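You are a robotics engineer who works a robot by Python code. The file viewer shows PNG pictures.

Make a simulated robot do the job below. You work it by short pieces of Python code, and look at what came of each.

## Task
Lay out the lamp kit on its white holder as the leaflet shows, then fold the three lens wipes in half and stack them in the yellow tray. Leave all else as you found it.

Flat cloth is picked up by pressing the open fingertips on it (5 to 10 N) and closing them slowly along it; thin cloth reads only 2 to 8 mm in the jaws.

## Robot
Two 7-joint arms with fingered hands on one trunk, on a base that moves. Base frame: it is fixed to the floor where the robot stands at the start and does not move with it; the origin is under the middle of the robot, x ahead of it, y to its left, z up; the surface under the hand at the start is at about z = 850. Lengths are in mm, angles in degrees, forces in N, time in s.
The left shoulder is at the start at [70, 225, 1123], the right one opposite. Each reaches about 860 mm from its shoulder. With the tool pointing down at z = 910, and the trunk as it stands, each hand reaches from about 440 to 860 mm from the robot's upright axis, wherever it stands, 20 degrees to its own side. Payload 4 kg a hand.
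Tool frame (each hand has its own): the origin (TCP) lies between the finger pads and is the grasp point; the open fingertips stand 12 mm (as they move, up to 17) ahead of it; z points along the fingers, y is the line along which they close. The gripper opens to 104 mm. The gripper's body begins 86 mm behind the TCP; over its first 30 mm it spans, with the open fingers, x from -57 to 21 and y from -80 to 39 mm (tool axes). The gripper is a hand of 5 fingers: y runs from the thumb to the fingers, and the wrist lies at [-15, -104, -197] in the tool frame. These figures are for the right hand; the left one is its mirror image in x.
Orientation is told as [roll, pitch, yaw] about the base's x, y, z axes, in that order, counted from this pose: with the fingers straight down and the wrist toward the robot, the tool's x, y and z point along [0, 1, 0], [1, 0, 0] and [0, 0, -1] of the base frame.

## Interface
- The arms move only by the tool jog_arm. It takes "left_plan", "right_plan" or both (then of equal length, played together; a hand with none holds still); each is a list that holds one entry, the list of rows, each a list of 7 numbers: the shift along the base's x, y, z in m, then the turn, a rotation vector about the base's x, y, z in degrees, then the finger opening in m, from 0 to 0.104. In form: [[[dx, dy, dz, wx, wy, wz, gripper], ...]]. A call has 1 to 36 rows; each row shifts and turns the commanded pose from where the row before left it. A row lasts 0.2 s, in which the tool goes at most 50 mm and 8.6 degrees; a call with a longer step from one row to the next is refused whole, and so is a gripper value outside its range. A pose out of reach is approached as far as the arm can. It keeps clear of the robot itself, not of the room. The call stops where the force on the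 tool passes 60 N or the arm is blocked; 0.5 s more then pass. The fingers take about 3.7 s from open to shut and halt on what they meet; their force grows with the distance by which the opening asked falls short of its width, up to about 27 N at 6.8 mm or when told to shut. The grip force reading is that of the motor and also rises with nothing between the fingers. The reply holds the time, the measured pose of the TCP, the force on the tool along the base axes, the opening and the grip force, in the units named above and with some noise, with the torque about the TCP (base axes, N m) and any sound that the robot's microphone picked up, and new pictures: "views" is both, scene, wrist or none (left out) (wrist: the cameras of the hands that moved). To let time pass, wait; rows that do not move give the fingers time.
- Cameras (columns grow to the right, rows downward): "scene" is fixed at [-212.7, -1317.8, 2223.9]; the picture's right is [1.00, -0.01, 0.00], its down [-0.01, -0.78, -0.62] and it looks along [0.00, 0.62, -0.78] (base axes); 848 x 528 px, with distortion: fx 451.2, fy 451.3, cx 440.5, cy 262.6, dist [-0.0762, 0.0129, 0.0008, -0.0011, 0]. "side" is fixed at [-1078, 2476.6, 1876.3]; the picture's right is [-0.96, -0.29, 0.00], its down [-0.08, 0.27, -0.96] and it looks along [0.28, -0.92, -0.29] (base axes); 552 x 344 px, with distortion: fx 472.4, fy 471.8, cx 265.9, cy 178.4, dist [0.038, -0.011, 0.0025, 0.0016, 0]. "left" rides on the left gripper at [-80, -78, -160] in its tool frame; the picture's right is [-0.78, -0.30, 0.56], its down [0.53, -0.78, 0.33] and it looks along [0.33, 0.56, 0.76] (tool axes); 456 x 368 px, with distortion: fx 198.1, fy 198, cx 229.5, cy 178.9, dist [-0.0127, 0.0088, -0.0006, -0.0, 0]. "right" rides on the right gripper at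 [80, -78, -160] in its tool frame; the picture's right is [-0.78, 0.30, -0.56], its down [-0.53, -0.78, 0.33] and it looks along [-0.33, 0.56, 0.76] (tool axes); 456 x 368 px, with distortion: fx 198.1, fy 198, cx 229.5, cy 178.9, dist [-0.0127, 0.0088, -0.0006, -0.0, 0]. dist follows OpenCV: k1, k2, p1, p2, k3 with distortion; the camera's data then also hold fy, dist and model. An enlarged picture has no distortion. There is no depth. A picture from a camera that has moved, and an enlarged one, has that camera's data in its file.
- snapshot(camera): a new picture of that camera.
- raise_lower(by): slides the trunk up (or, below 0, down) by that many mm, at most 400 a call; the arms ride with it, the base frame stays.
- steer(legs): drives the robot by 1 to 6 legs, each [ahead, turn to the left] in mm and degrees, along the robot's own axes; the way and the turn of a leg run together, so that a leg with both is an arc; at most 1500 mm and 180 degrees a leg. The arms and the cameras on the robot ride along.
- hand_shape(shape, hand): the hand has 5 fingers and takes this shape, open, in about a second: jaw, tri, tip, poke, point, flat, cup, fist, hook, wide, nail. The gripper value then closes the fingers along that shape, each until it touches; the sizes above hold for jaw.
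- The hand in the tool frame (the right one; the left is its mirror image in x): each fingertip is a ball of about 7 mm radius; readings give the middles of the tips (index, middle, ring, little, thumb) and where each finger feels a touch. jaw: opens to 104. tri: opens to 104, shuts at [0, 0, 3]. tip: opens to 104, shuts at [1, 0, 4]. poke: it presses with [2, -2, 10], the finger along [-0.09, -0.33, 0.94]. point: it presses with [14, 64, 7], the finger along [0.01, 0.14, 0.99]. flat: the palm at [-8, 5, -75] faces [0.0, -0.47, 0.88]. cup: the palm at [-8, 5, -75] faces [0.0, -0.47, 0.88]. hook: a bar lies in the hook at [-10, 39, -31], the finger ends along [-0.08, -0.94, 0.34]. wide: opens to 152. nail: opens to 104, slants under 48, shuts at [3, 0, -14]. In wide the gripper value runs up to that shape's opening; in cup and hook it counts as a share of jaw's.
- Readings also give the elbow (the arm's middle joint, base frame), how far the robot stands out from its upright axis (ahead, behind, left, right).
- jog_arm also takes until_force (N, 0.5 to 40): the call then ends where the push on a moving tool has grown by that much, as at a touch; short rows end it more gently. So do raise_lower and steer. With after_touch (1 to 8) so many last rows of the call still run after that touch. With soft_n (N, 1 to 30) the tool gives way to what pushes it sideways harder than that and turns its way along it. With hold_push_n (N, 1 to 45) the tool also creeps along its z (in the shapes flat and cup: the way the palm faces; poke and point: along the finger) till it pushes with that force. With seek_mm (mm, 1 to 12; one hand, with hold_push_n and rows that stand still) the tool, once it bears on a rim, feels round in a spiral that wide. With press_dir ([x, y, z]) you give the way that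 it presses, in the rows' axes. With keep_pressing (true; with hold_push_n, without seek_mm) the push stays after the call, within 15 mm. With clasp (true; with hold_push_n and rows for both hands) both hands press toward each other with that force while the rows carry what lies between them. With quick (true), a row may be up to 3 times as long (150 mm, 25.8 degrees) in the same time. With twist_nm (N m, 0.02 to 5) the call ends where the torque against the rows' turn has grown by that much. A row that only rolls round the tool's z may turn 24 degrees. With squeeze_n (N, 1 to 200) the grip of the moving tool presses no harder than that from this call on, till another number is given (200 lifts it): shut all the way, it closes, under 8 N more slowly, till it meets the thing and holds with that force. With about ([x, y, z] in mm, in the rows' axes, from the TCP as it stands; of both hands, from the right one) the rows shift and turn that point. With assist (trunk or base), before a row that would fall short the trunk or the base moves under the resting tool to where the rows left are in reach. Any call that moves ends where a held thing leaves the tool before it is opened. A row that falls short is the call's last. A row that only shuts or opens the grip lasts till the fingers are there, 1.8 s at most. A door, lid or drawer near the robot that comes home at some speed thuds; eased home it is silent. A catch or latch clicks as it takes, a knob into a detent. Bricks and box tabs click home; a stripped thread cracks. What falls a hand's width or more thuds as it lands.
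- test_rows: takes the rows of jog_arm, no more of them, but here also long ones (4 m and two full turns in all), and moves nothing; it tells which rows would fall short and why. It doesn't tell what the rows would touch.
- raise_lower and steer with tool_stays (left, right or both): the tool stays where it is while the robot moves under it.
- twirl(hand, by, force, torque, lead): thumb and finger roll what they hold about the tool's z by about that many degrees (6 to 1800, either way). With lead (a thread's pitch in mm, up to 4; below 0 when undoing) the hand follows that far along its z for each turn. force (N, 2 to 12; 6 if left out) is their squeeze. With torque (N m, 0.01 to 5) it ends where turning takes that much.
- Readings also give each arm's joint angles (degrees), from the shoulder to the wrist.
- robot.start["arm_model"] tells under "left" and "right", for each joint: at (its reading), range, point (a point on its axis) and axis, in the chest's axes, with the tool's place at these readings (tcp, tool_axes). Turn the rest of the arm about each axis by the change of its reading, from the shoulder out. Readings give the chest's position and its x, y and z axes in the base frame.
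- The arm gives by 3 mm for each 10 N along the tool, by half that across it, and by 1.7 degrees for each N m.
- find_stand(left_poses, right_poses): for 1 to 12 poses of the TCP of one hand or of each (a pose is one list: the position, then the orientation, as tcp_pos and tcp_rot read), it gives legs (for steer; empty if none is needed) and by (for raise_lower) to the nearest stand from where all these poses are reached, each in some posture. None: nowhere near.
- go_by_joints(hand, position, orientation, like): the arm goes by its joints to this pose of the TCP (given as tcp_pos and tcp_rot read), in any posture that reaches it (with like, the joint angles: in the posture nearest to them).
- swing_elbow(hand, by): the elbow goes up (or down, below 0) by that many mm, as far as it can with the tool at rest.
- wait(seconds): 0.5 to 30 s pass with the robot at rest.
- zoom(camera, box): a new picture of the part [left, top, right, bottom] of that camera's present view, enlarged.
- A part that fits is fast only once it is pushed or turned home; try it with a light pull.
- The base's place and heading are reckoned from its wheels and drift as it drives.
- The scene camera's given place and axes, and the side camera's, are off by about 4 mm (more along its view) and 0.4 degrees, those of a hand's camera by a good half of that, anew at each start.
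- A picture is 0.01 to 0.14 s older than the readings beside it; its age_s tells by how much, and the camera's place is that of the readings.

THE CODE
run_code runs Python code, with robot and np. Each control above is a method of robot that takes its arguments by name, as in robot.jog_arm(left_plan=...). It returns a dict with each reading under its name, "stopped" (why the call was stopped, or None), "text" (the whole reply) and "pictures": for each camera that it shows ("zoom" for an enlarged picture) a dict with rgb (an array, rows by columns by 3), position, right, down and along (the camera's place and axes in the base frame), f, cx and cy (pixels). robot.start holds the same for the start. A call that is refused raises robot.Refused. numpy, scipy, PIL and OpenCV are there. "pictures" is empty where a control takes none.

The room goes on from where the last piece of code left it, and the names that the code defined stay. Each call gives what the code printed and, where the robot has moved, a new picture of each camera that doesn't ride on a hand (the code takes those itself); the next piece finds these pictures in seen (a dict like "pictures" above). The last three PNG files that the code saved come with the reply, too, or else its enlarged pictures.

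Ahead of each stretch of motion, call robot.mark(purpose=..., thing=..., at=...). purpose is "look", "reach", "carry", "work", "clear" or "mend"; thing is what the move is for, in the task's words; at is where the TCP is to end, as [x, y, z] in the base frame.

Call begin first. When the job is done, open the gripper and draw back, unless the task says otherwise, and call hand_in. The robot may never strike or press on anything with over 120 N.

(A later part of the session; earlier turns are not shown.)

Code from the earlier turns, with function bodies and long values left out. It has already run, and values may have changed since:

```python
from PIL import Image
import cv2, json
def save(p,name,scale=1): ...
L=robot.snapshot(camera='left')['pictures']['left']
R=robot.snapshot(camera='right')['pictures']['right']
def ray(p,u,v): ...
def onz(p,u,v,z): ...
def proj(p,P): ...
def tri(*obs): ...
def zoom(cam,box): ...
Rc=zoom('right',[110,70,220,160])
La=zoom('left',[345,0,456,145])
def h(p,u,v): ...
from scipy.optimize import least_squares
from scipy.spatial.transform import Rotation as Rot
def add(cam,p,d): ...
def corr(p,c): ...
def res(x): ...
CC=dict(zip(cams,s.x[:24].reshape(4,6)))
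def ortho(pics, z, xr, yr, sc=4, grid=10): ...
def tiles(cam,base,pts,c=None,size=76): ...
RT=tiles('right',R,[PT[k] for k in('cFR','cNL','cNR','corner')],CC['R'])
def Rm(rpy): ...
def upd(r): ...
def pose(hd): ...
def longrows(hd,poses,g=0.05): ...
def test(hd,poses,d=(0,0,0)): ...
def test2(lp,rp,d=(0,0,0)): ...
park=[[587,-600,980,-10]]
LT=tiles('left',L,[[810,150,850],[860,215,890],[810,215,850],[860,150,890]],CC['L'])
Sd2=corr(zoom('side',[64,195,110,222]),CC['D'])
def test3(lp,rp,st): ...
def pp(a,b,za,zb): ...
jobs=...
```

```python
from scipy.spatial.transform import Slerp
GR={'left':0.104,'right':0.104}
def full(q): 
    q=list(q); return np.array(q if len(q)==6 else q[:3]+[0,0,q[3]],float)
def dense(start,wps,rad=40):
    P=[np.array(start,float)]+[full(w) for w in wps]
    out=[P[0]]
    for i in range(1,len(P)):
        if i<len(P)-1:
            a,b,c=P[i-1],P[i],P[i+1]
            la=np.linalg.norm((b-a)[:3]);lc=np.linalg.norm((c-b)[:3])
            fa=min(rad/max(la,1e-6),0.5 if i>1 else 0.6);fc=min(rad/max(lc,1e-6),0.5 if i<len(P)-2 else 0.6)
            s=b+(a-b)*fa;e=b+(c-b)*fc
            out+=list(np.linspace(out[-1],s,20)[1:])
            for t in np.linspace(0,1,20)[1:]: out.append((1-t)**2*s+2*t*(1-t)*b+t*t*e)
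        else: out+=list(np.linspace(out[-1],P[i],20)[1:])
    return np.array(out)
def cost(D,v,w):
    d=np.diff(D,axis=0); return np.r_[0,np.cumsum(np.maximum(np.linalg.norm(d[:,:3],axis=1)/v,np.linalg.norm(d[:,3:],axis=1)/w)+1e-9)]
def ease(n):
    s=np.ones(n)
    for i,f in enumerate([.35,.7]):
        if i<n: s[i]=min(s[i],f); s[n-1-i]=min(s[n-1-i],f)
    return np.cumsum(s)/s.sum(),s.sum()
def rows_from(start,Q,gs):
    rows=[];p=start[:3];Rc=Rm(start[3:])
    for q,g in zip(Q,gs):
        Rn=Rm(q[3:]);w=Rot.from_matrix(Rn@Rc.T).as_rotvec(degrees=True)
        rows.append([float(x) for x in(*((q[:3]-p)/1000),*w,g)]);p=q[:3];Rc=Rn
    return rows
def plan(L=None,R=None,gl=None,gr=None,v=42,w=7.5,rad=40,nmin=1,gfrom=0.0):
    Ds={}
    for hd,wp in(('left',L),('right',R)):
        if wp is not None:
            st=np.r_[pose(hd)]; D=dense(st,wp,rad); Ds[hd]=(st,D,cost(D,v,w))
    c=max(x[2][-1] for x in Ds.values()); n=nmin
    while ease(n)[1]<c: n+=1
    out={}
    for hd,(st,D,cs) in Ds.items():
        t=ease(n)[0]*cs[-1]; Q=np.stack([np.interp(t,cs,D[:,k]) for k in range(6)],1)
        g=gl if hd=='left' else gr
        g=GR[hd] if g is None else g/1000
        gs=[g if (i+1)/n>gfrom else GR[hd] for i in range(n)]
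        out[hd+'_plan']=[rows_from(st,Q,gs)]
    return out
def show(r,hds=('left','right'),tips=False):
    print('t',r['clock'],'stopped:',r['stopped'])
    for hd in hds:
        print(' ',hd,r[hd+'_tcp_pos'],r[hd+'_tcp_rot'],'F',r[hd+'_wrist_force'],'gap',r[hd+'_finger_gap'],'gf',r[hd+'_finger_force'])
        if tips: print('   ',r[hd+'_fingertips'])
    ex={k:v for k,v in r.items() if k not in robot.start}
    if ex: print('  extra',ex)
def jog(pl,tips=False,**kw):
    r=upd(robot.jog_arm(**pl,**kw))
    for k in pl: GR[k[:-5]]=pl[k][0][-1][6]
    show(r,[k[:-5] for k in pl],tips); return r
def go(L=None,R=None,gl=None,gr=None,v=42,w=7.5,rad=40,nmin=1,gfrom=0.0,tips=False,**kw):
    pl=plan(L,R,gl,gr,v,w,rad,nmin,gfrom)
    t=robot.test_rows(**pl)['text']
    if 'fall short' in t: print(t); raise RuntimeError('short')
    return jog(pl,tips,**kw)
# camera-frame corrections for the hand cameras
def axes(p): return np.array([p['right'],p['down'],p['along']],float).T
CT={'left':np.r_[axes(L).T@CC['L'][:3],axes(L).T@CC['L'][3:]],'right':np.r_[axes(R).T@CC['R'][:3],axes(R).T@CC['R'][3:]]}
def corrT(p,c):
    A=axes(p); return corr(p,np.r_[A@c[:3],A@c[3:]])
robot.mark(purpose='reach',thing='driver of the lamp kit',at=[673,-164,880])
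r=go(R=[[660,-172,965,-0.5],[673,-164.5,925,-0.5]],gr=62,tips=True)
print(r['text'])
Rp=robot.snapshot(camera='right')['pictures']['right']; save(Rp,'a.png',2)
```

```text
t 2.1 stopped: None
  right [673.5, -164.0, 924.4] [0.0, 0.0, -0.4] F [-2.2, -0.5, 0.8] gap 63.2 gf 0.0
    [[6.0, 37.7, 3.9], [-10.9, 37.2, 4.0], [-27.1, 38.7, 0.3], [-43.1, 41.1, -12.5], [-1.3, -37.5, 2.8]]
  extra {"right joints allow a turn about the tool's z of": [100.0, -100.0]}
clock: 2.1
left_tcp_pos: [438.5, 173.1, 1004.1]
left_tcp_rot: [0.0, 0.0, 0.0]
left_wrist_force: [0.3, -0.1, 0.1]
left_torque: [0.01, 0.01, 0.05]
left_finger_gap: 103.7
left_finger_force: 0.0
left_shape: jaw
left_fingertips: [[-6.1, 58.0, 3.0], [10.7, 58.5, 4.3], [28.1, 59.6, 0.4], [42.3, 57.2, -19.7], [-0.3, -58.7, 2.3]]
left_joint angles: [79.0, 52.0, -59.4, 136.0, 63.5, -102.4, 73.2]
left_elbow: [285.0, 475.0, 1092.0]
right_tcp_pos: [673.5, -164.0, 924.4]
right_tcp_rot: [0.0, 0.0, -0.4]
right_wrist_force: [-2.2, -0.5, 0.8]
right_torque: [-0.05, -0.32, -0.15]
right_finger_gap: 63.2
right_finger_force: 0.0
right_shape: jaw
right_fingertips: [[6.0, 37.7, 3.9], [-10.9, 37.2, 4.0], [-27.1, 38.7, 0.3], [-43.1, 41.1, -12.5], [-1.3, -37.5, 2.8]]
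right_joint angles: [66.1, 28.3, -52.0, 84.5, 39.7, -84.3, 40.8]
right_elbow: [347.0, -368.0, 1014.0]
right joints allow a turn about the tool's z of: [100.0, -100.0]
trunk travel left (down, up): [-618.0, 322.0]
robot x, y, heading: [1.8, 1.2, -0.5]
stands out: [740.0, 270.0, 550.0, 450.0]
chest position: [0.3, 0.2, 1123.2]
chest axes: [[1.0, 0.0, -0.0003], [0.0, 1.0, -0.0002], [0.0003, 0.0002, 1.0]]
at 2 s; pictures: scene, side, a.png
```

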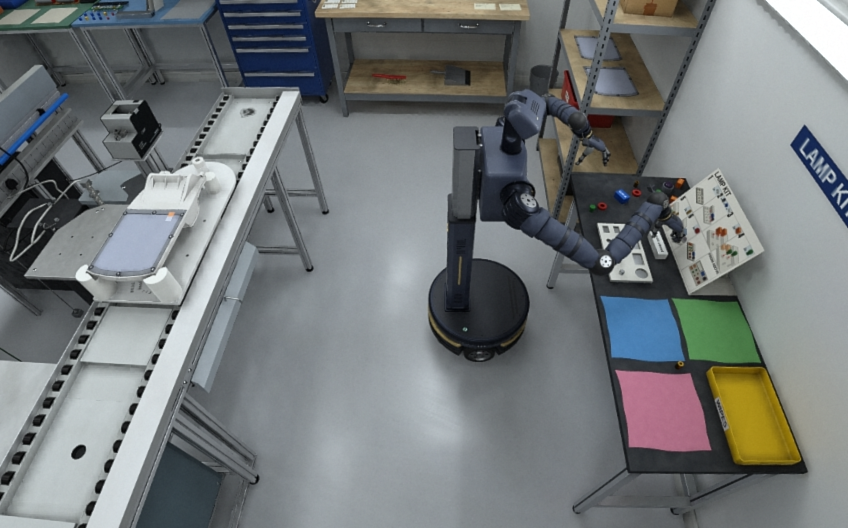

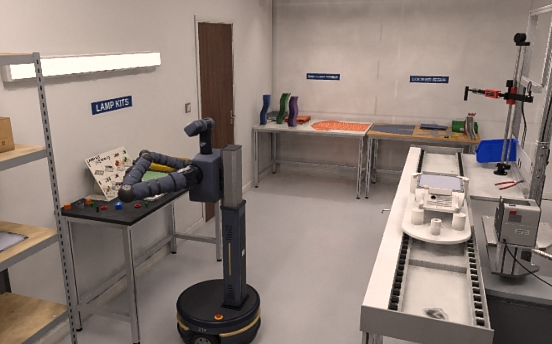

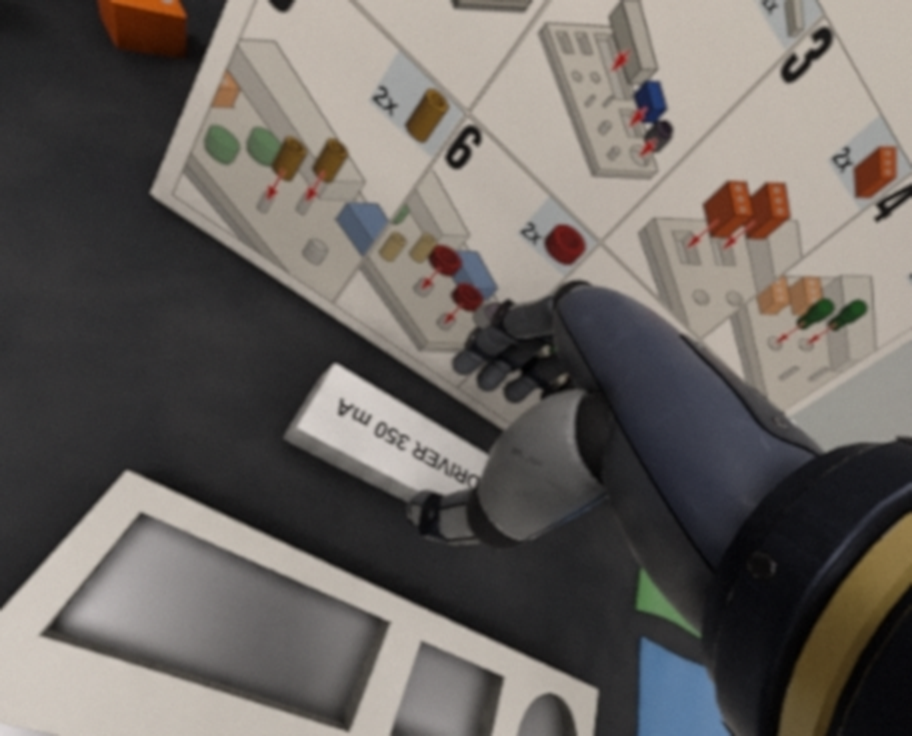

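```python
from scipy.ndimage import map_coordinates, gaussian_filter1d
def rot2(a): a=np.radians(a); return np.array([[np.cos(a),-np.sin(a)],[np.sin(a),np.cos(a)]])
def seg(a,b,step=2.0,m=1.5):
    a=np.array(a,float);b=np.array(b,float);l=np.linalg.norm(b-a);t=(b-a)/l
    return [np.r_[a+t*s,t] for s in np.arange(m,l-m+1e-6,step)]
def rect(cx,cy,z,a,b,step=2.0):
    c=[(cx+a/2,cy+b/2,z),(cx+a/2,cy-b/2,z),(cx-a/2,cy-b/2,z),(cx-a/2,cy+b/2,z)]
    return sum([seg(c[i],c[(i+1)%4],step) for i in range(4)],[])
def circ(cx,cy,z,d,n=36,a0=0,a1=360):
    return [np.array([cx+d/2*np.cos(t),cy+d/2*np.sin(t),z,-np.sin(t),np.cos(t),0]) for t in np.radians(np.linspace(a0,a1,n,endpoint=False))]
HP0=np.array([523.3,-197.5,-2.87]); ZH=871.0; ZT=850.0
def toH(p): return rot2(-HP0[2])@(np.array(p)-HP0[:2])
FE={k:toH(v) for k,v in dict(drv=(574.75,-129.94),surge=(569.56,-240.19),sensor=(563,-310.1),tF=(522.6,-85.3),tN=(477.7,-83.1),gF=(519.75,-147.25),gN=(474.6,-145.1),pF=(517.1,-202.2),pN=(472.1,-200.0),rL=(485.3,-253.5),rR=(482.6,-310)).items()}
print(FE)
def holder_model(skip=()):
    M={'out':rect(0,0,ZH,160.5,291,4),'drv':rect(*FE['drv'],ZH,42.5,122.6,3),'surge':rect(*FE['surge'],ZH,38.5,58.5),'sensor':circ(*FE['sensor'],ZH,48.5,60),
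       'tF':rect(*FE['tF'],ZH,24.5,38.5),'tN':rect(*FE['tN'],ZH,24.5,38.5),'gF':circ(*FE['gF'],ZH,20.5),'gN':circ(*FE['gN'],ZH,20.5)}
    return np.array(sum([v for k,v in M.items() if k not in skip],[]))
def place(M,q):
    # q = x,y,yaw[,dz]
    P=M.copy(); Rr=rot2(q[2]); P[:,:2]=M[:,:2]@Rr.T+q[:2]; P[:,3:5]=M[:,3:5]@Rr.T
    if len(q)>3: P[:,2]+=q[3]
    return P
def find_edges(p,P,rng_mm,thr=2.5):
    uv=proj(p,P[:,:3]); tv=proj(p,P[:,:3]+0.5*P[:,3:])-uv; tv/=np.linalg.norm(tv,axis=1,keepdims=True)
    nv=np.stack([-tv[:,1],tv[:,0]],1); H_,W_=p['rgb'].shape[:2]
    depth=(P[:,:3]-p['position'])@p['along']; k=p['f']/np.maximum(depth,1)
    rp=max(2.5,rng_mm*np.median(k)); s=np.arange(-rp-2,rp+2.01,0.25)
    ok=(depth>20)&(uv[:,0]>rp+3)&(uv[:,0]<W_-rp-4)&(uv[:,1]>rp+3)&(uv[:,1]<H_-rp-4)
    idx=np.where(ok)[0]
    if len(idx)==0: return idx,np.zeros((0,2)),np.zeros((0,2)),np.zeros(0)
    img=p['rgb'].astype(float); prof=0
    for o in(-2,-1,0,1,2):
        X=uv[idx,None,:]+s[None,:,None]*nv[idx,None,:]+o*tv[idx,None,:]
        prof=prof+np.stack([map_coordinates(img[...,c],[X[...,1],X[...,0]],order=1,mode='nearest') for c in range(3)],-1)/5
    g=np.linalg.norm(gaussian_filter1d(prof,3,axis=1,order=1),axis=-1)*4
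    gw=g*np.exp(-0.5*(s/rp)**2); gw[:,np.abs(s)>rp]=0
    j=gw.argmax(1); ar=np.arange(len(idx))
    for _ in range(6):
        j=np.clip(j,1,len(s)-2); j=j+(g[ar,j+1]>g[ar,j]).astype(int)-(g[ar,j-1]>g[ar,j]).astype(int)
    j=np.clip(j,1,len(s)-2)
    good=(g[ar,j]>thr)&(np.abs(s[j])<rp-0.2)
    E=uv[idx]+s[j][:,None]*nv[idx]
    return idx[good],E[good],nv[idx][good],k[idx][good]
def fit(pics,Mf,q0,free=(0,1,2),rngs=(3,1.5,0.8),thr=2.5,verbose=True):
    q=np.array(q0,float); free=list(free)
    gen=(lambda q:place(Mf,q)) if not callable(Mf) else Mf
    for rg in rngs:
        P=gen(q); ed=[find_edges(p,P,rg,thr) for p in pics]
        def rs(x):
            qq=q.copy();qq[free]=x;P=gen(qq)
            return np.concatenate([((proj(p,P[i,:3])-E)*n).sum(1)/k for p,(i,E,n,k) in zip(pics,ed) if len(i)])
        s=least_squares(rs,q[free],loss='cauchy',f_scale=0.2); q[free]=s.x
    if verbose: print('fit',q,'n',len(s.fun),'inl',(np.abs(s.fun)<0.3).sum(),'med',round(float(np.median(np.abs(s.fun))),2))
    return q
def overlay(p,Ps,name,scale=2):
    im=cv2.resize(p['rgb'],None,fx=scale,fy=scale,interpolation=cv2.INTER_CUBIC)
    for P,col in zip(Ps,[(255,0,255),(0,255,255),(255,255,0),(0,255,0)]):
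        for u,v in proj(p,np.array(P)[:,:3]):
            if abs(u)<5000 and abs(v)<5000: cv2.circle(im,(int(round((u+.5)*scale-.5)),int(round((v+.5)*scale-.5))),1,col,-1)
    Image.fromarray(im).save(name)
def view(cam,pts,pad=8,raw=False,base=None):
    b=base if base is not None else robot.snapshot(camera=cam)['pictures'][cam]
    uv=proj(b,np.array(pts)[:,:3]); H_,W_=b['rgb'].shape[:2]
    uv=np.clip(uv,0,[W_,H_]); lo=uv.min(0)-pad; hi=uv.max(0)+pad
    sx=max(hi[0]-lo[0],(hi[1]-lo[1])*W_/H_,W_/6); sx=min(sx,W_); sy=sx*H_/W_; c=(lo+hi)/2
    c=np.clip(c,[sx/2,sy/2],[W_-sx/2,H_-sy/2])
    z=zoom(cam,[int(c[0]-sx/2),int(c[1]-sy/2),int(c[0]+sx/2),int(c[1]+sy/2)])
    if raw: return z
    return corrT(z,CT[cam]) if cam in CT else corr(z,CC['S' if cam=='scene' else 'D'])
HM=holder_model()
HP=fit(RT,HM,np.r_[HP0,0],free=(0,1,2,3))
HP=fit(RT,HM,HP0)
fit([corr(La,CC['L'])],HM,HP0)
v1=view('right',place(np.array(rect(*FE['drv'],ZH,60,200)),HP)); q=fit([v1],HM,HP); overlay(v1,[place(HM,q)],'a.png')
DM=np.array(rect(0,0,881.5,40,120))
fit([corr(Rc,CC['R'])],DM,[673,-164.5,-0.5,0],free=(0,1,2,3))
v2=view('right',place(DM,[673,-164.5,0])); q=fit([v2],DM,[673,-164.5,-0.5]); overlay(v2,[place(DM,q)],'b.png')
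```

```text
{'drv': array([48.  , 70.05]), 'surge': array([ 48.34, -40.32]), 'sensor': array([  45.29, -110.47]), 'tF': array([ -6.32, 112.02]), 'tN': array([-51.27, 111.97]), 'gF': array([-6.06, 50.01]), 'gN': array([-51.26,  49.9 ]), 'pF': array([-5.96, -5.  ]), 'pN': array([-51.01,  -5.06]), 'rL': array([-35.15, -57.83]), 'rR': array([ -35.02, -114.4 ])}
fit [ 523.44 -197.45   -2.88    0.09] n 937 inl 874 med 0.1
fit [ 523.47 -197.45   -2.88] n 937 inl 882 med 0.09
fit [ 523.95 -197.45   -2.74] n 249 inl 217 med 0.13
fit [ 522.47 -197.19   -2.98] n 211 inl 194 med 0.11
fit [ 672.24 -164.54   -0.51    0.73] n 156 inl 156 med 0.11
fit [ 672.41 -164.26   -0.54] n 126 inl 115 med 0.0
at 2 s; pictures: a.png, b.png
```

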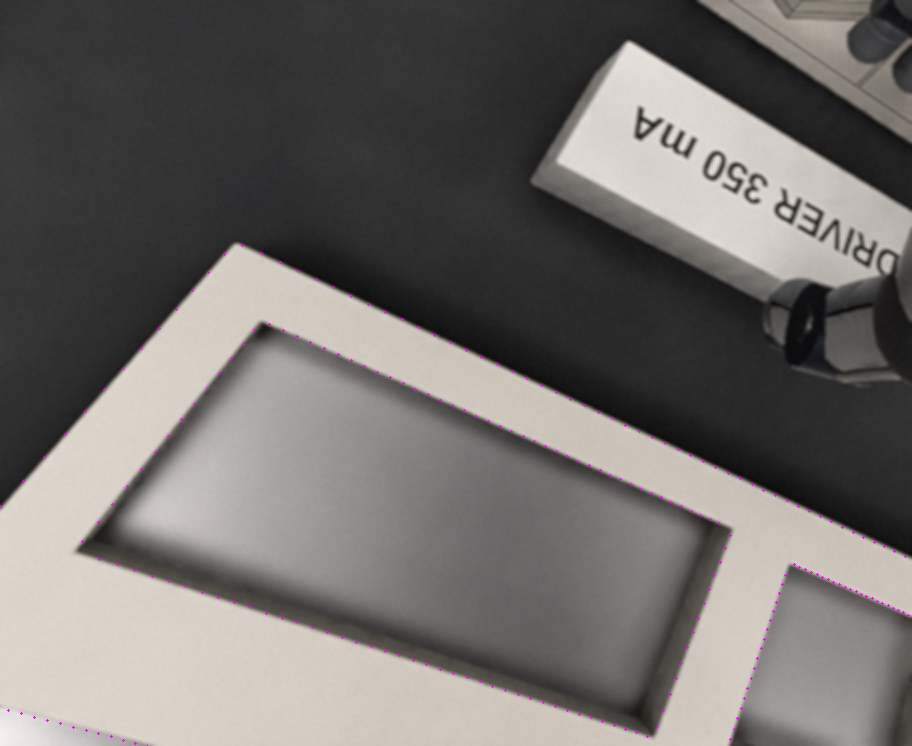

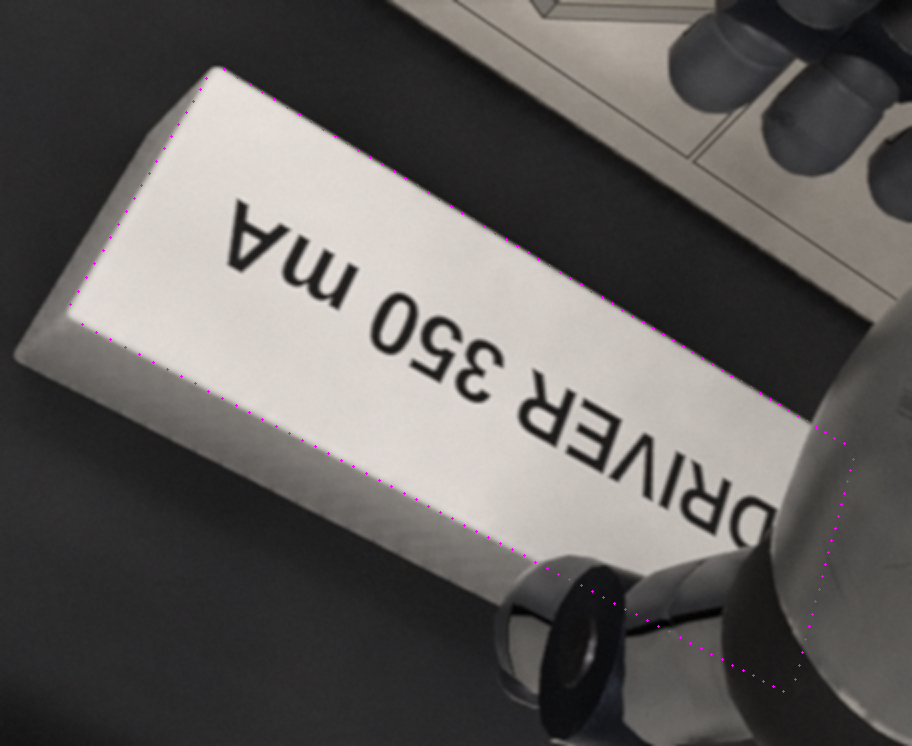

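```python
def grip(hd,g,n=1,**kw):
    return jog({hd+'_plan':[[[0,0,0,0,0,0,g/1000]]*n]},tips=True,**kw)
go(R=[[672.4,-159,876,-0.5]],gr=56,v=22)
r=grip('right',0,squeeze_n=14)
print([l for l in r['text'].split('\n') if 'touch' in l])
DM=np.array(rect(0,0,882,40,120))
v2=view('right',place(DM,[673,-164.5,0])); qd=fit([v2],DM,[672.4,-164.4,-0.5]); overlay(v2,[place(DM,qd)],'a.png')
```

```text
t 3.5 stopped: None
  right [672.2, -159.0, 876.8] [0.1, 0.0, -0.4] F [-0.2, -0.9, 1.5] gap 55.8 gf 0.2
  extra {"right joints allow a turn about the tool's z of": [100.0, -100.0]}
t 5.2 stopped: None
  right [671.7, -159.4, 876.5] [0.1, -0.1, -0.4] F [0.1, 0.9, 1.1] gap 32.8 gf 14.2
    [[5.8, 23.3, 3.3], [-10.9, 23.5, 3.9], [-27.3, 23.9, 0.7], [-42.7, 18.9, -12.5], [0.5, -26.8, 3.5]]
  extra {'left_mean force': [0.32, -0.15, 0.18], 'right_mean force': [-0.09, 0.07, 1.24], 'right_touch': [[6.4, 19.5, 3.9], [-10.1, 18.2, 3.9], [-28.0, 18.2, -0.2], None, [0.0, -21.7, 2.8]], "right joints allow a turn about the tool's z of": [100.0, -100.0]}
['right_touch: [[6.4, 19.5, 3.9], [-10.1, 18.2, 3.9], [-28.0, 18.2, -0.2], -, [0.0, -21.7, 2.8]]']
fit [ 671.07 -164.28   -1.37] n 95 inl 89 med 0.04
at 5 s; pictures: scene, side, a.png
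```

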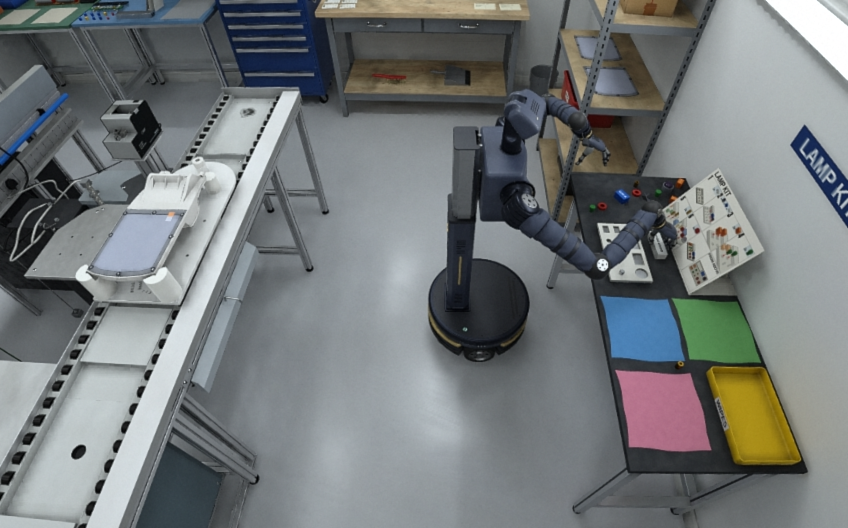

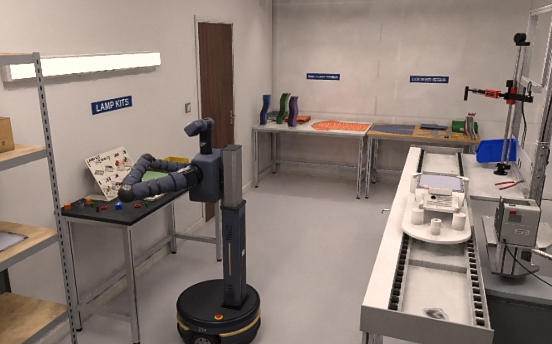

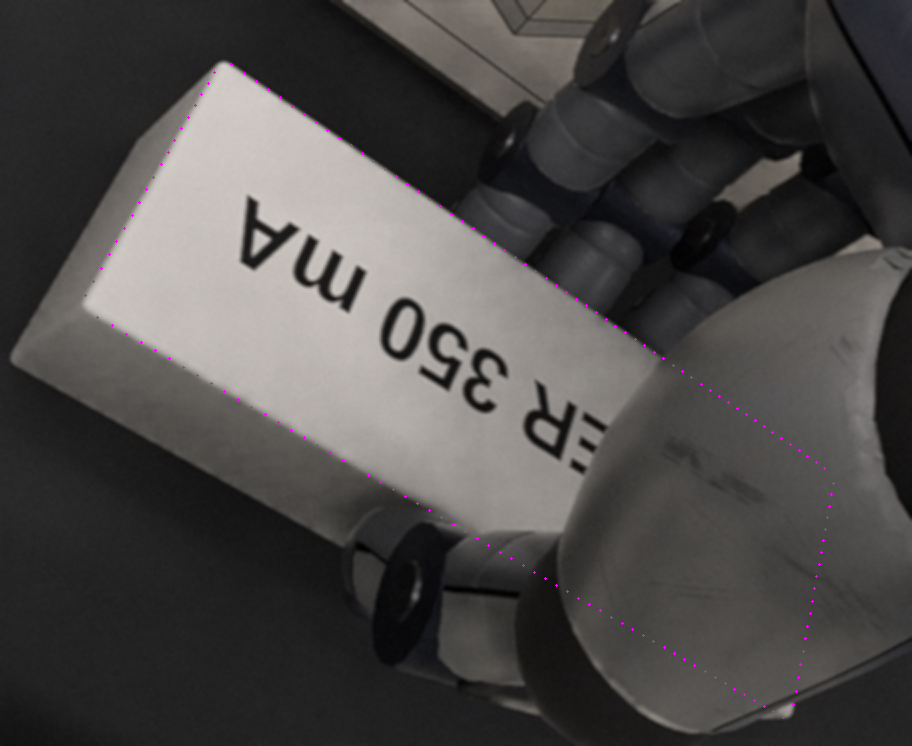

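```python
def T_of(pos,Rmat):
    T=np.eye(4);T[:3,:3]=Rmat;T[:3,3]=pos;return T
def Ttool(hd): p,r=pose(hd); return T_of(p,Rm(r))   # rot [0,0,0] = identity
def Tq(q): return T_of(q[:3],Rm(q[3:6]))
def qT(T): return np.r_[T[:3,3],Rot.from_matrix(T[:3,:3]).as_euler('xyz',degrees=True)]
def xf(M,q):
    T=Tq(q);P=np.array(M,float).copy();P[:,:3]=P[:,:3]@T[:3,:3].T+T[:3,3];P[:,3:]=P[:,3:]@T[:3,:3].T;return P
def box_edges(a,b,hh,q,campos,step=1.5):
    c=np.linalg.inv(Tq(q))@np.r_[campos,1]; M=rect(0,0,hh,a,b,step)
    vis={(1,0):c[0]>a/2,(-1,0):c[0]<-a/2,(0,1):c[1]>b/2,(0,-1):c[1]<-b/2}
    for sx in(1,-1):
        if vis[(sx,0)]: M+=seg((sx*a/2,-b/2,0),(sx*a/2,b/2,0),step)
        if vis[(0,sx)]: M+=seg((-a/2,sx*b/2,0),(a/2,sx*b/2,0),step)
        for sy in(1,-1):
            if vis[(sx,0)] or vis[(0,sy)]: M+=seg((sx*a/2,sy*b/2,0),(sx*a/2,sy*b/2,hh),step)
    return np.array(M)
def cyl_edges(d,z0,z1,q,campos,top=True,bot=True,n=48):
    c=np.linalg.inv(Tq(q))@np.r_[campos,1]; a=np.degrees(np.arctan2(c[1],c[0])); w=np.degrees(np.arccos(min(1,d/2/np.hypot(c[0],c[1]))))
    M=[]
    if top: M+=circ(0,0,z1,d,n)
    if bot: M+=circ(0,0,z0,d,n//2,a-w,a+w)
    for s_ in(a-w,a+w):
        x,y=d/2*np.cos(np.radians(s_)),d/2*np.sin(np.radians(s_)); M+=seg((x,y,z0),(x,y,z1),1.0,1.0)
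    return np.array(M)
def fit6(pic,M,q,free=(0,1,5),**kw): return fit([pic],lambda q:xf(M,q),q,free=free,**kw)
def feat(k,hp=None):
    hp=HP if hp is None else hp
    return rot2(hp[2])@FE[k]+hp[:2]
def tool_for(Tin,target,yaw):
    # level tool pose that puts the held part's foot at target with the part's yaw
    qi=qT(Tin); ty=yaw-qi[5]
    return [*(np.array(target)-Rm([0,0,ty])@qi[:3]),ty]
q=np.array([qd[0],qd[1],850,0,0,qd[2]]); M=box_edges(40,120,32,q,v2['position'])
q=fit6(v2,M,q); fit6(v2,M,q,free=range(6))
Tin=np.linalg.inv(Ttool('right'))@Tq(q); print(qT(Tin))
tg=tool_for(Tin,[*feat('drv'),ZH+5],HP[2]); print(tg)
robot.mark(purpose='carry',thing='driver to its pocket in the holder',at=[tg[0],tg[1],887])
p,_=pose('right')
go(R=[[p[0],p[1],918,-0.5],[tg[0],tg[1],918,tg[3]],tg],v=25,rad=14)
q=qT(Ttool('right')@Tin); M=box_edges(40,120,32,q,robot.snapshot(camera='right')['pictures']['right']['position'])
v3=view('right',xf(M,q),pad=22); qp=fit6(v3,M,q); print('pred',q)
HMs=holder_model(skip=('drv',))
v4=view('right',place(np.array(rect(*FE['tF'],ZH,120,120)),HP)); hp=fit([v3,v4],HMs,HP); print(feat('drv',hp))
overlay(v3,[xf(M,qp),place(HM,hp)],'a.png');overlay(v4,[xf(M,qp),place(HM,hp)],'b.png')
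```

```text
fit [ 671.1  -164.34  850.      0.      0.     -1.42] n 241 inl 175 med 0.07
fit [ 671.98 -164.61  848.96   -0.22   -0.66   -1.42] n 242 inl 213 med 0.05
[ -0.61  -4.99 -26.49  -0.1    0.1   -1.02]
[np.float64(575.7062359020313), np.float64(-124.92640093419335), np.float64(902.4902934992372), np.float64(-1.8632860207191067)]
t 7.3 stopped: None
  right [575.7, -125.3, 902.2] [-0.3, 0.0, -2.1] F [0.3, 1.1, -0.7] gap 32.6 gf 13.5
  extra {'right_touch': [[6.0, 18.8, 4.1], [-10.9, 18.5, 3.6], [-26.4, 17.9, 0.6], None, [0.2, -20.5, 2.9]], "right joints allow a turn about the tool's z of": [140.0, -210.0]}
fit [ 574.63 -130.18  875.74   -0.4     0.09   -4.1 ] n 252 inl 198 med 0.17
pred [ 574.9  -130.41  875.74   -0.4     0.09   -3.12]
fit [ 522.93 -197.44   -2.88] n 397 inl 312 med 0.22
[ 574.39 -129.89]
at 7 s; pictures: scene, side, a.png, b.png
```

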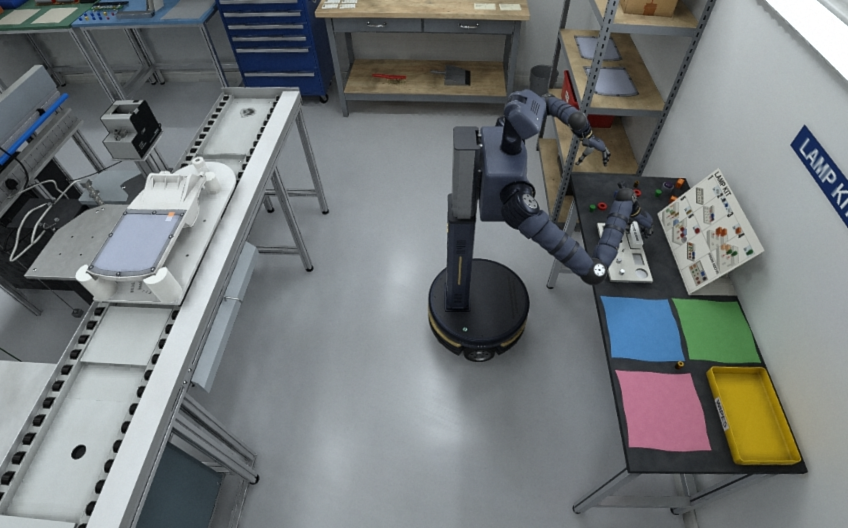

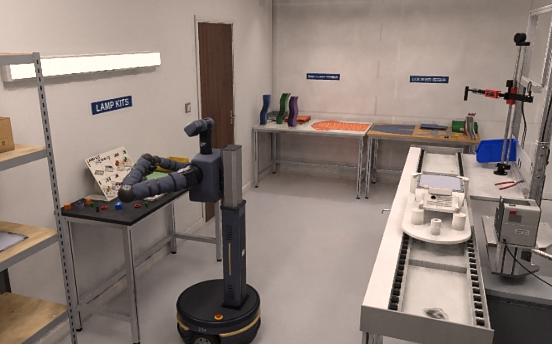

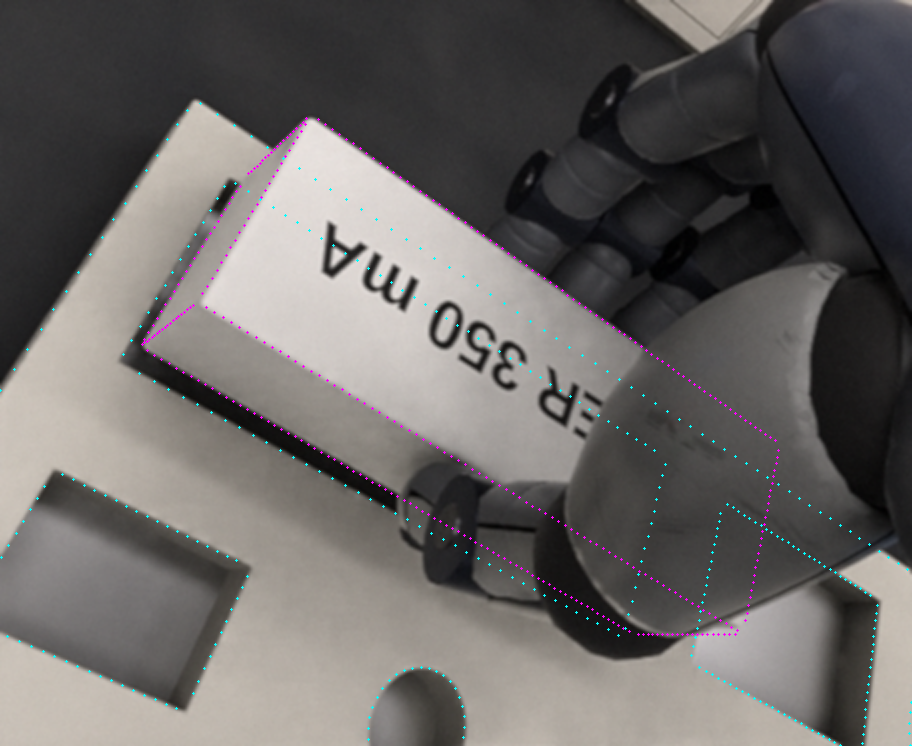

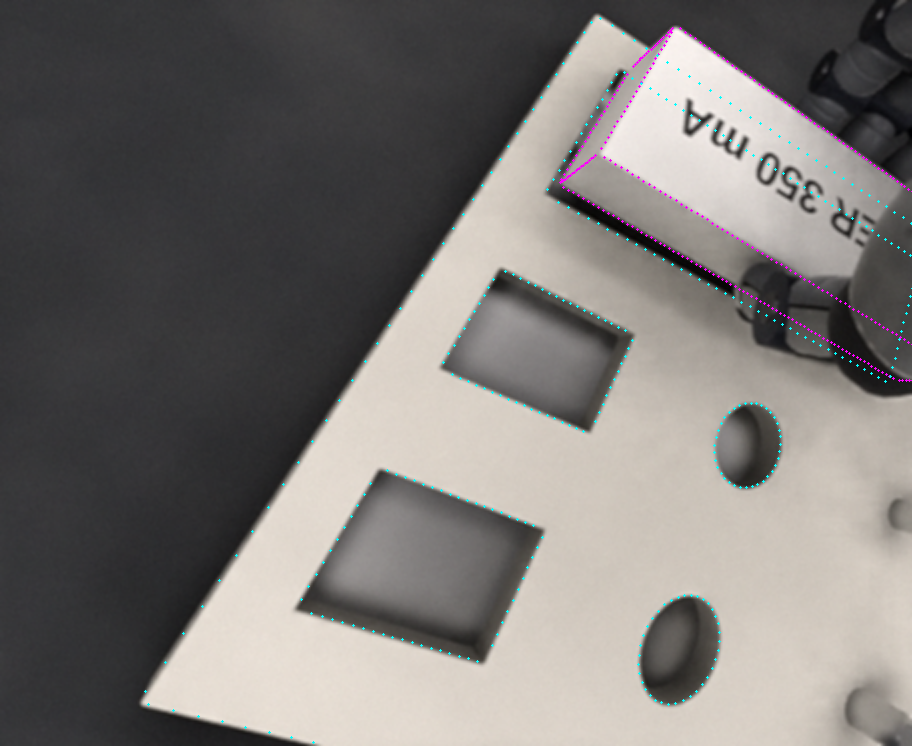

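```python
q6=fit6(v3,M,qp,free=range(6))
hp4=fit([v3,v4],HMs,np.r_[hp,0],free=(0,1,2,3)); print(feat('drv',hp4))
HMl=np.array([m for m in HM if m[1]>60])
fit([v3],HMl,hp,free=(0,1))
HM6=HMs.copy(); HM6[:,2]=0
fit([v3,v4],lambda q:xf(HM6,q),[hp[0],hp[1],871,0,0,hp[2]],free=range(6))
HM6a=HM.copy(); HM6a[:,2]=0
fit([v1],lambda q:xf(HM6a,q),[hp[0],hp[1],871,0,0,hp[2]],free=range(6))
fit(RT,lambda q:xf(HM6a,q),[hp[0],hp[1],871,0,0,hp[2]],free=range(6))
overlay(v3,[xf(M,q6),place(HM,hp4)],'a.png',3)
print(CT)
```

```text
fit [ 575.56 -130.35  874.26   -0.05   -0.08   -3.61] n 254 inl 213 med 0.05
fit [ 522.76 -197.17   -2.96    0.94] n 393 inl 364 med 0.11
[ 574.31 -129.7 ]
fit [ 523.08 -197.29   -2.88] n 118 inl 107 med 0.1
fit [ 522.75 -197.16  872.02   -0.05    0.16   -2.98] n 394 inl 366 med 0.11
fit [ 522.52 -197.2   871.02    0.19   -0.12   -2.96] n 209 inl 185 med 0.1
fit [ 523.44 -197.42  871.11   -0.07    0.04   -2.9 ] n 937 inl 879 med 0.1
{'left': array([-1.17,  0.17, -1.86, -0.05, -0.04,  0.03]), 'right': array([-0.31,  0.21,  1.99, -0.01, -0.02,  0.  ])}
at 7 s; pictures: a.png
```

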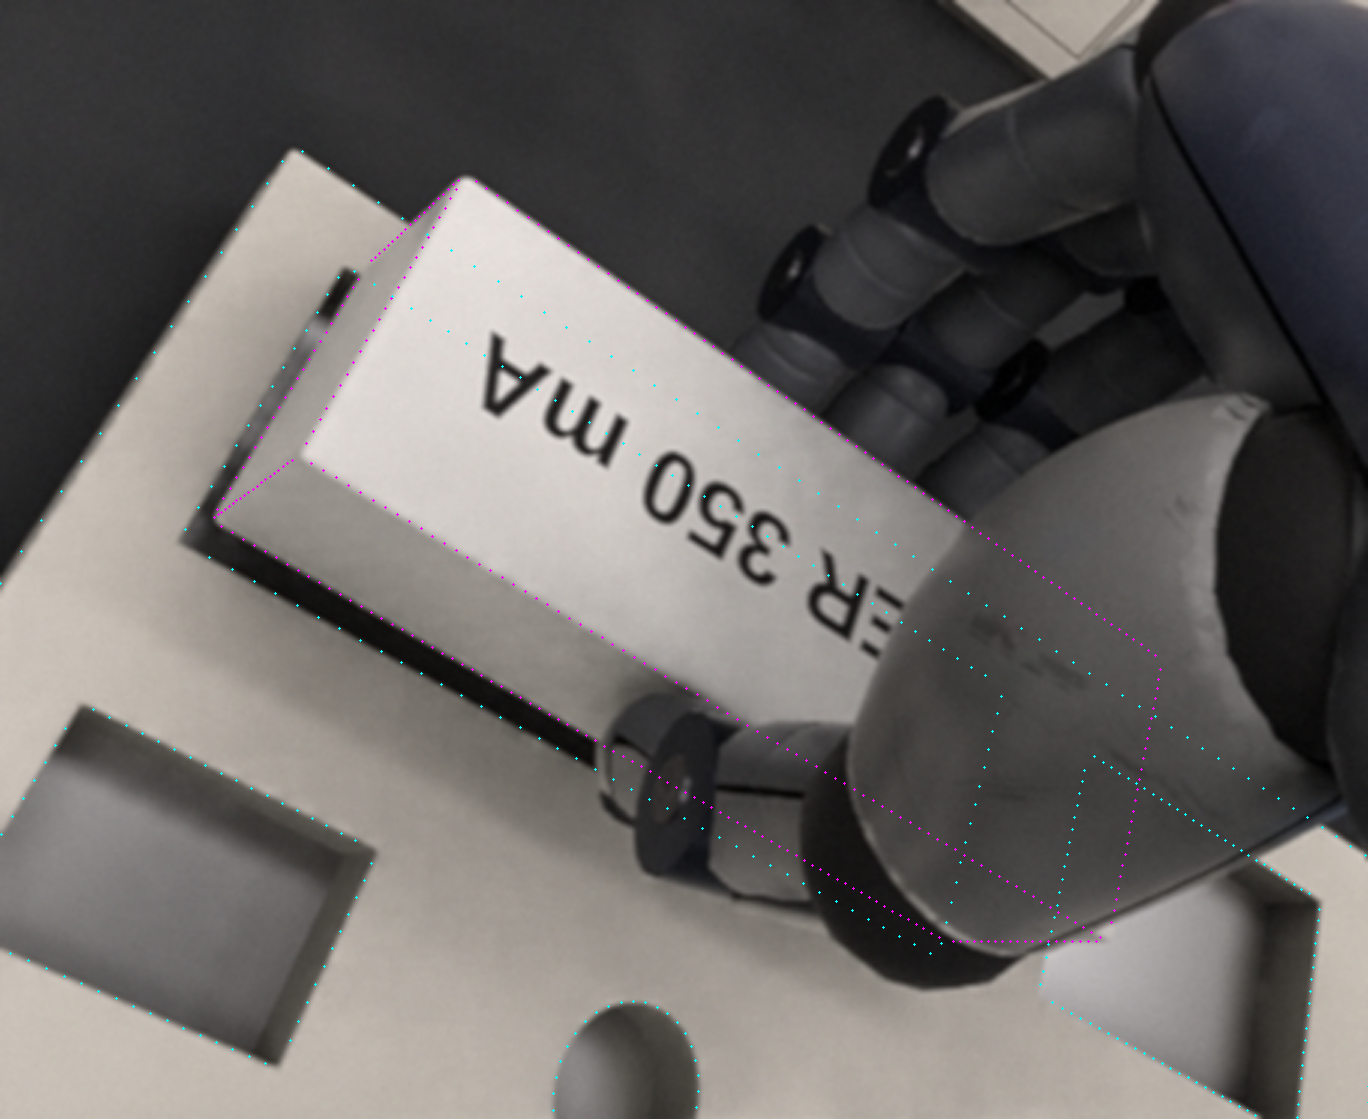

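```python
def lower(hd,dxy,dyaw,depth,force=6,first=1.0,step=4.0):
    n=int(np.ceil((depth-first)/step)); g=GR[hd]
    rows=[[dxy[0]/1000,dxy[1]/1000,-first/1000,0,0,dyaw,g]]+[[0,0,-(depth-first)/n/1000,0,0,0,g]]*n
    return jog({hd+'_plan':[[[float(x) for x in r] for r in rows]]},until_force=force)
r=lower('right',(-0.7,0.5),0.8,18)
v3=view('right',xf(M,q),pad=22); save(v3,'a.png',2)
```

```text
t 9.0 stopped: None
  right [575.6, -124.9, 886.3] [-0.3, -0.1, -1.3] F [1.5, -1.1, 4.7] gap 32.7 gf 13.9
  extra {'right_touch': [[6.1, 18.7, 4.0], [-11.0, 18.1, 4.4], [-26.8, 18.1, 0.0], None, [0.6, -20.9, 3.1]], "right joints allow a turn about the tool's z of": [120.0, -210.0]}
at 9 s; pictures: scene, side, a.png
```

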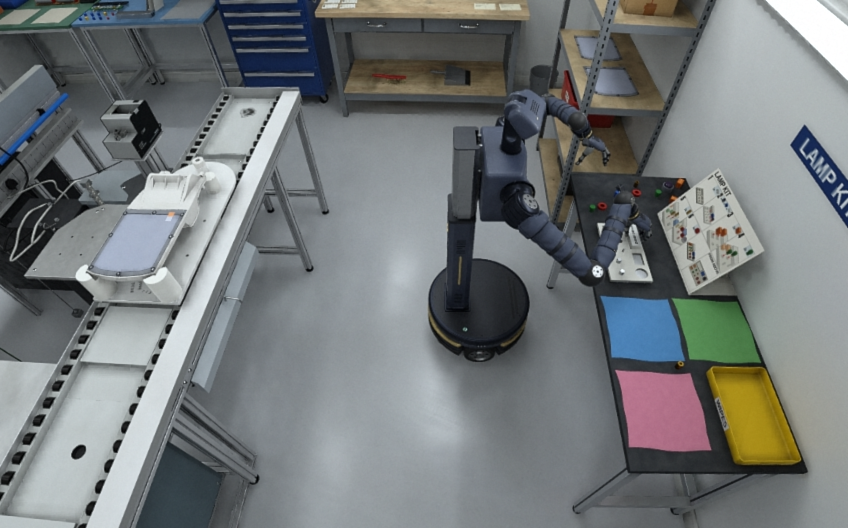

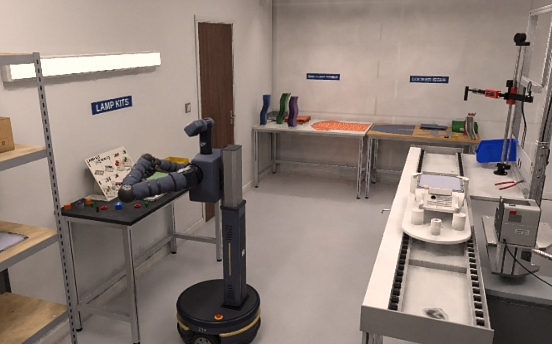

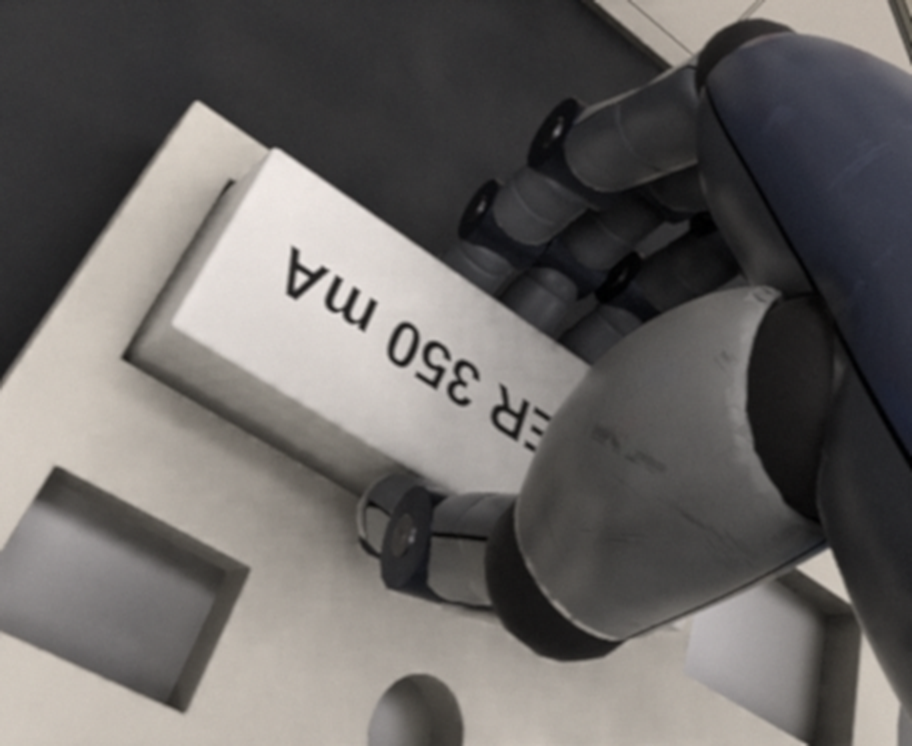

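```python
robot.mark(purpose='clear',thing='driver',at=[540,-400,990])
grip('right',52)
p,_=pose('right')
go(R=[[p[0],p[1],950,-1],[540,-400,990,0]],rad=35)
robot.mark(purpose='reach',thing='sensor of the lamp kit',at=[832,182,872])
r=upd(robot.steer(legs=[[100,-18]])); show(r); print(r['robot x, y, heading'],r['chest position'],r['chest axes'])
r=upd(robot.hand_shape(shape='tri',hand='left')); GR['left']=0.104; show(r,('left',),True)
Lp=robot.snapshot(camera='left')['pictures']['left']; save(Lp,'a.png',2)
Rp=robot.snapshot(camera='right')['pictures']['right']; save(Rp,'b.png',2)
```

```text
t 10.8 stopped: None
  right [575.7, -124.7, 886.4] [-0.4, 0.0, -1.3] F [0.6, -1.3, 1.2] gap 50.8 gf 0.0
    [[6.3, 33.7, 4.2], [-11.2, 33.1, 3.9], [-26.7, 33.9, 1.2], [-43.0, 35.1, -12.0], [0.2, -33.9, 2.8]]
  extra {'left_mean force': [0.65, 0.06, -0.13], 'right_mean force': [0.68, -1.26, 1.14], "right joints allow a turn about the tool's z of": [120.0, -210.0]}
t 13.2 stopped: None
  right [539.6, -400.2, 988.9] [0.5, -0.1, 0.3] F [-1.3, 0.7, -0.2] gap 51.8 gf 0.0
  extra {"right joints allow a turn about the tool's z of": [160.0, -170.0]}
t 15.2 stopped: None
  left [567.3, 12.4, 1004.3] [0.0, 0.0, -18.2] F [1.1, 1.2, 1.0] gap 103.7 gf 0.0
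  right [484.8, -563.2, 988.9] [0.1, 0.2, -18.5] F [-1.3, 0.3, 0.2] gap 51.8 gf 0.0
[101.8, -16.6, -18.3] [97.3, -14.9, 1123.1] [[0.9499, -0.3125, 0.0003], [0.3125, 0.9499, -0.0003], [-0.0002, 0.0004, 1.0]]
t 16.1 stopped: None
  left [567.4, 11.8, 1004.2] [0.0, 0.0, -18.2] F [0.8, 1.4, 0.9] gap 102.0 gf 0.0
    [[-8.2, 58.5, 2.3], [8.7, 59.0, 3.7], [25.8, -8.2, -51.4], [37.4, -8.7, -55.0], [-0.6, -60.5, 1.7]]
at 16 s; pictures: scene, side, a.png, b.png
```

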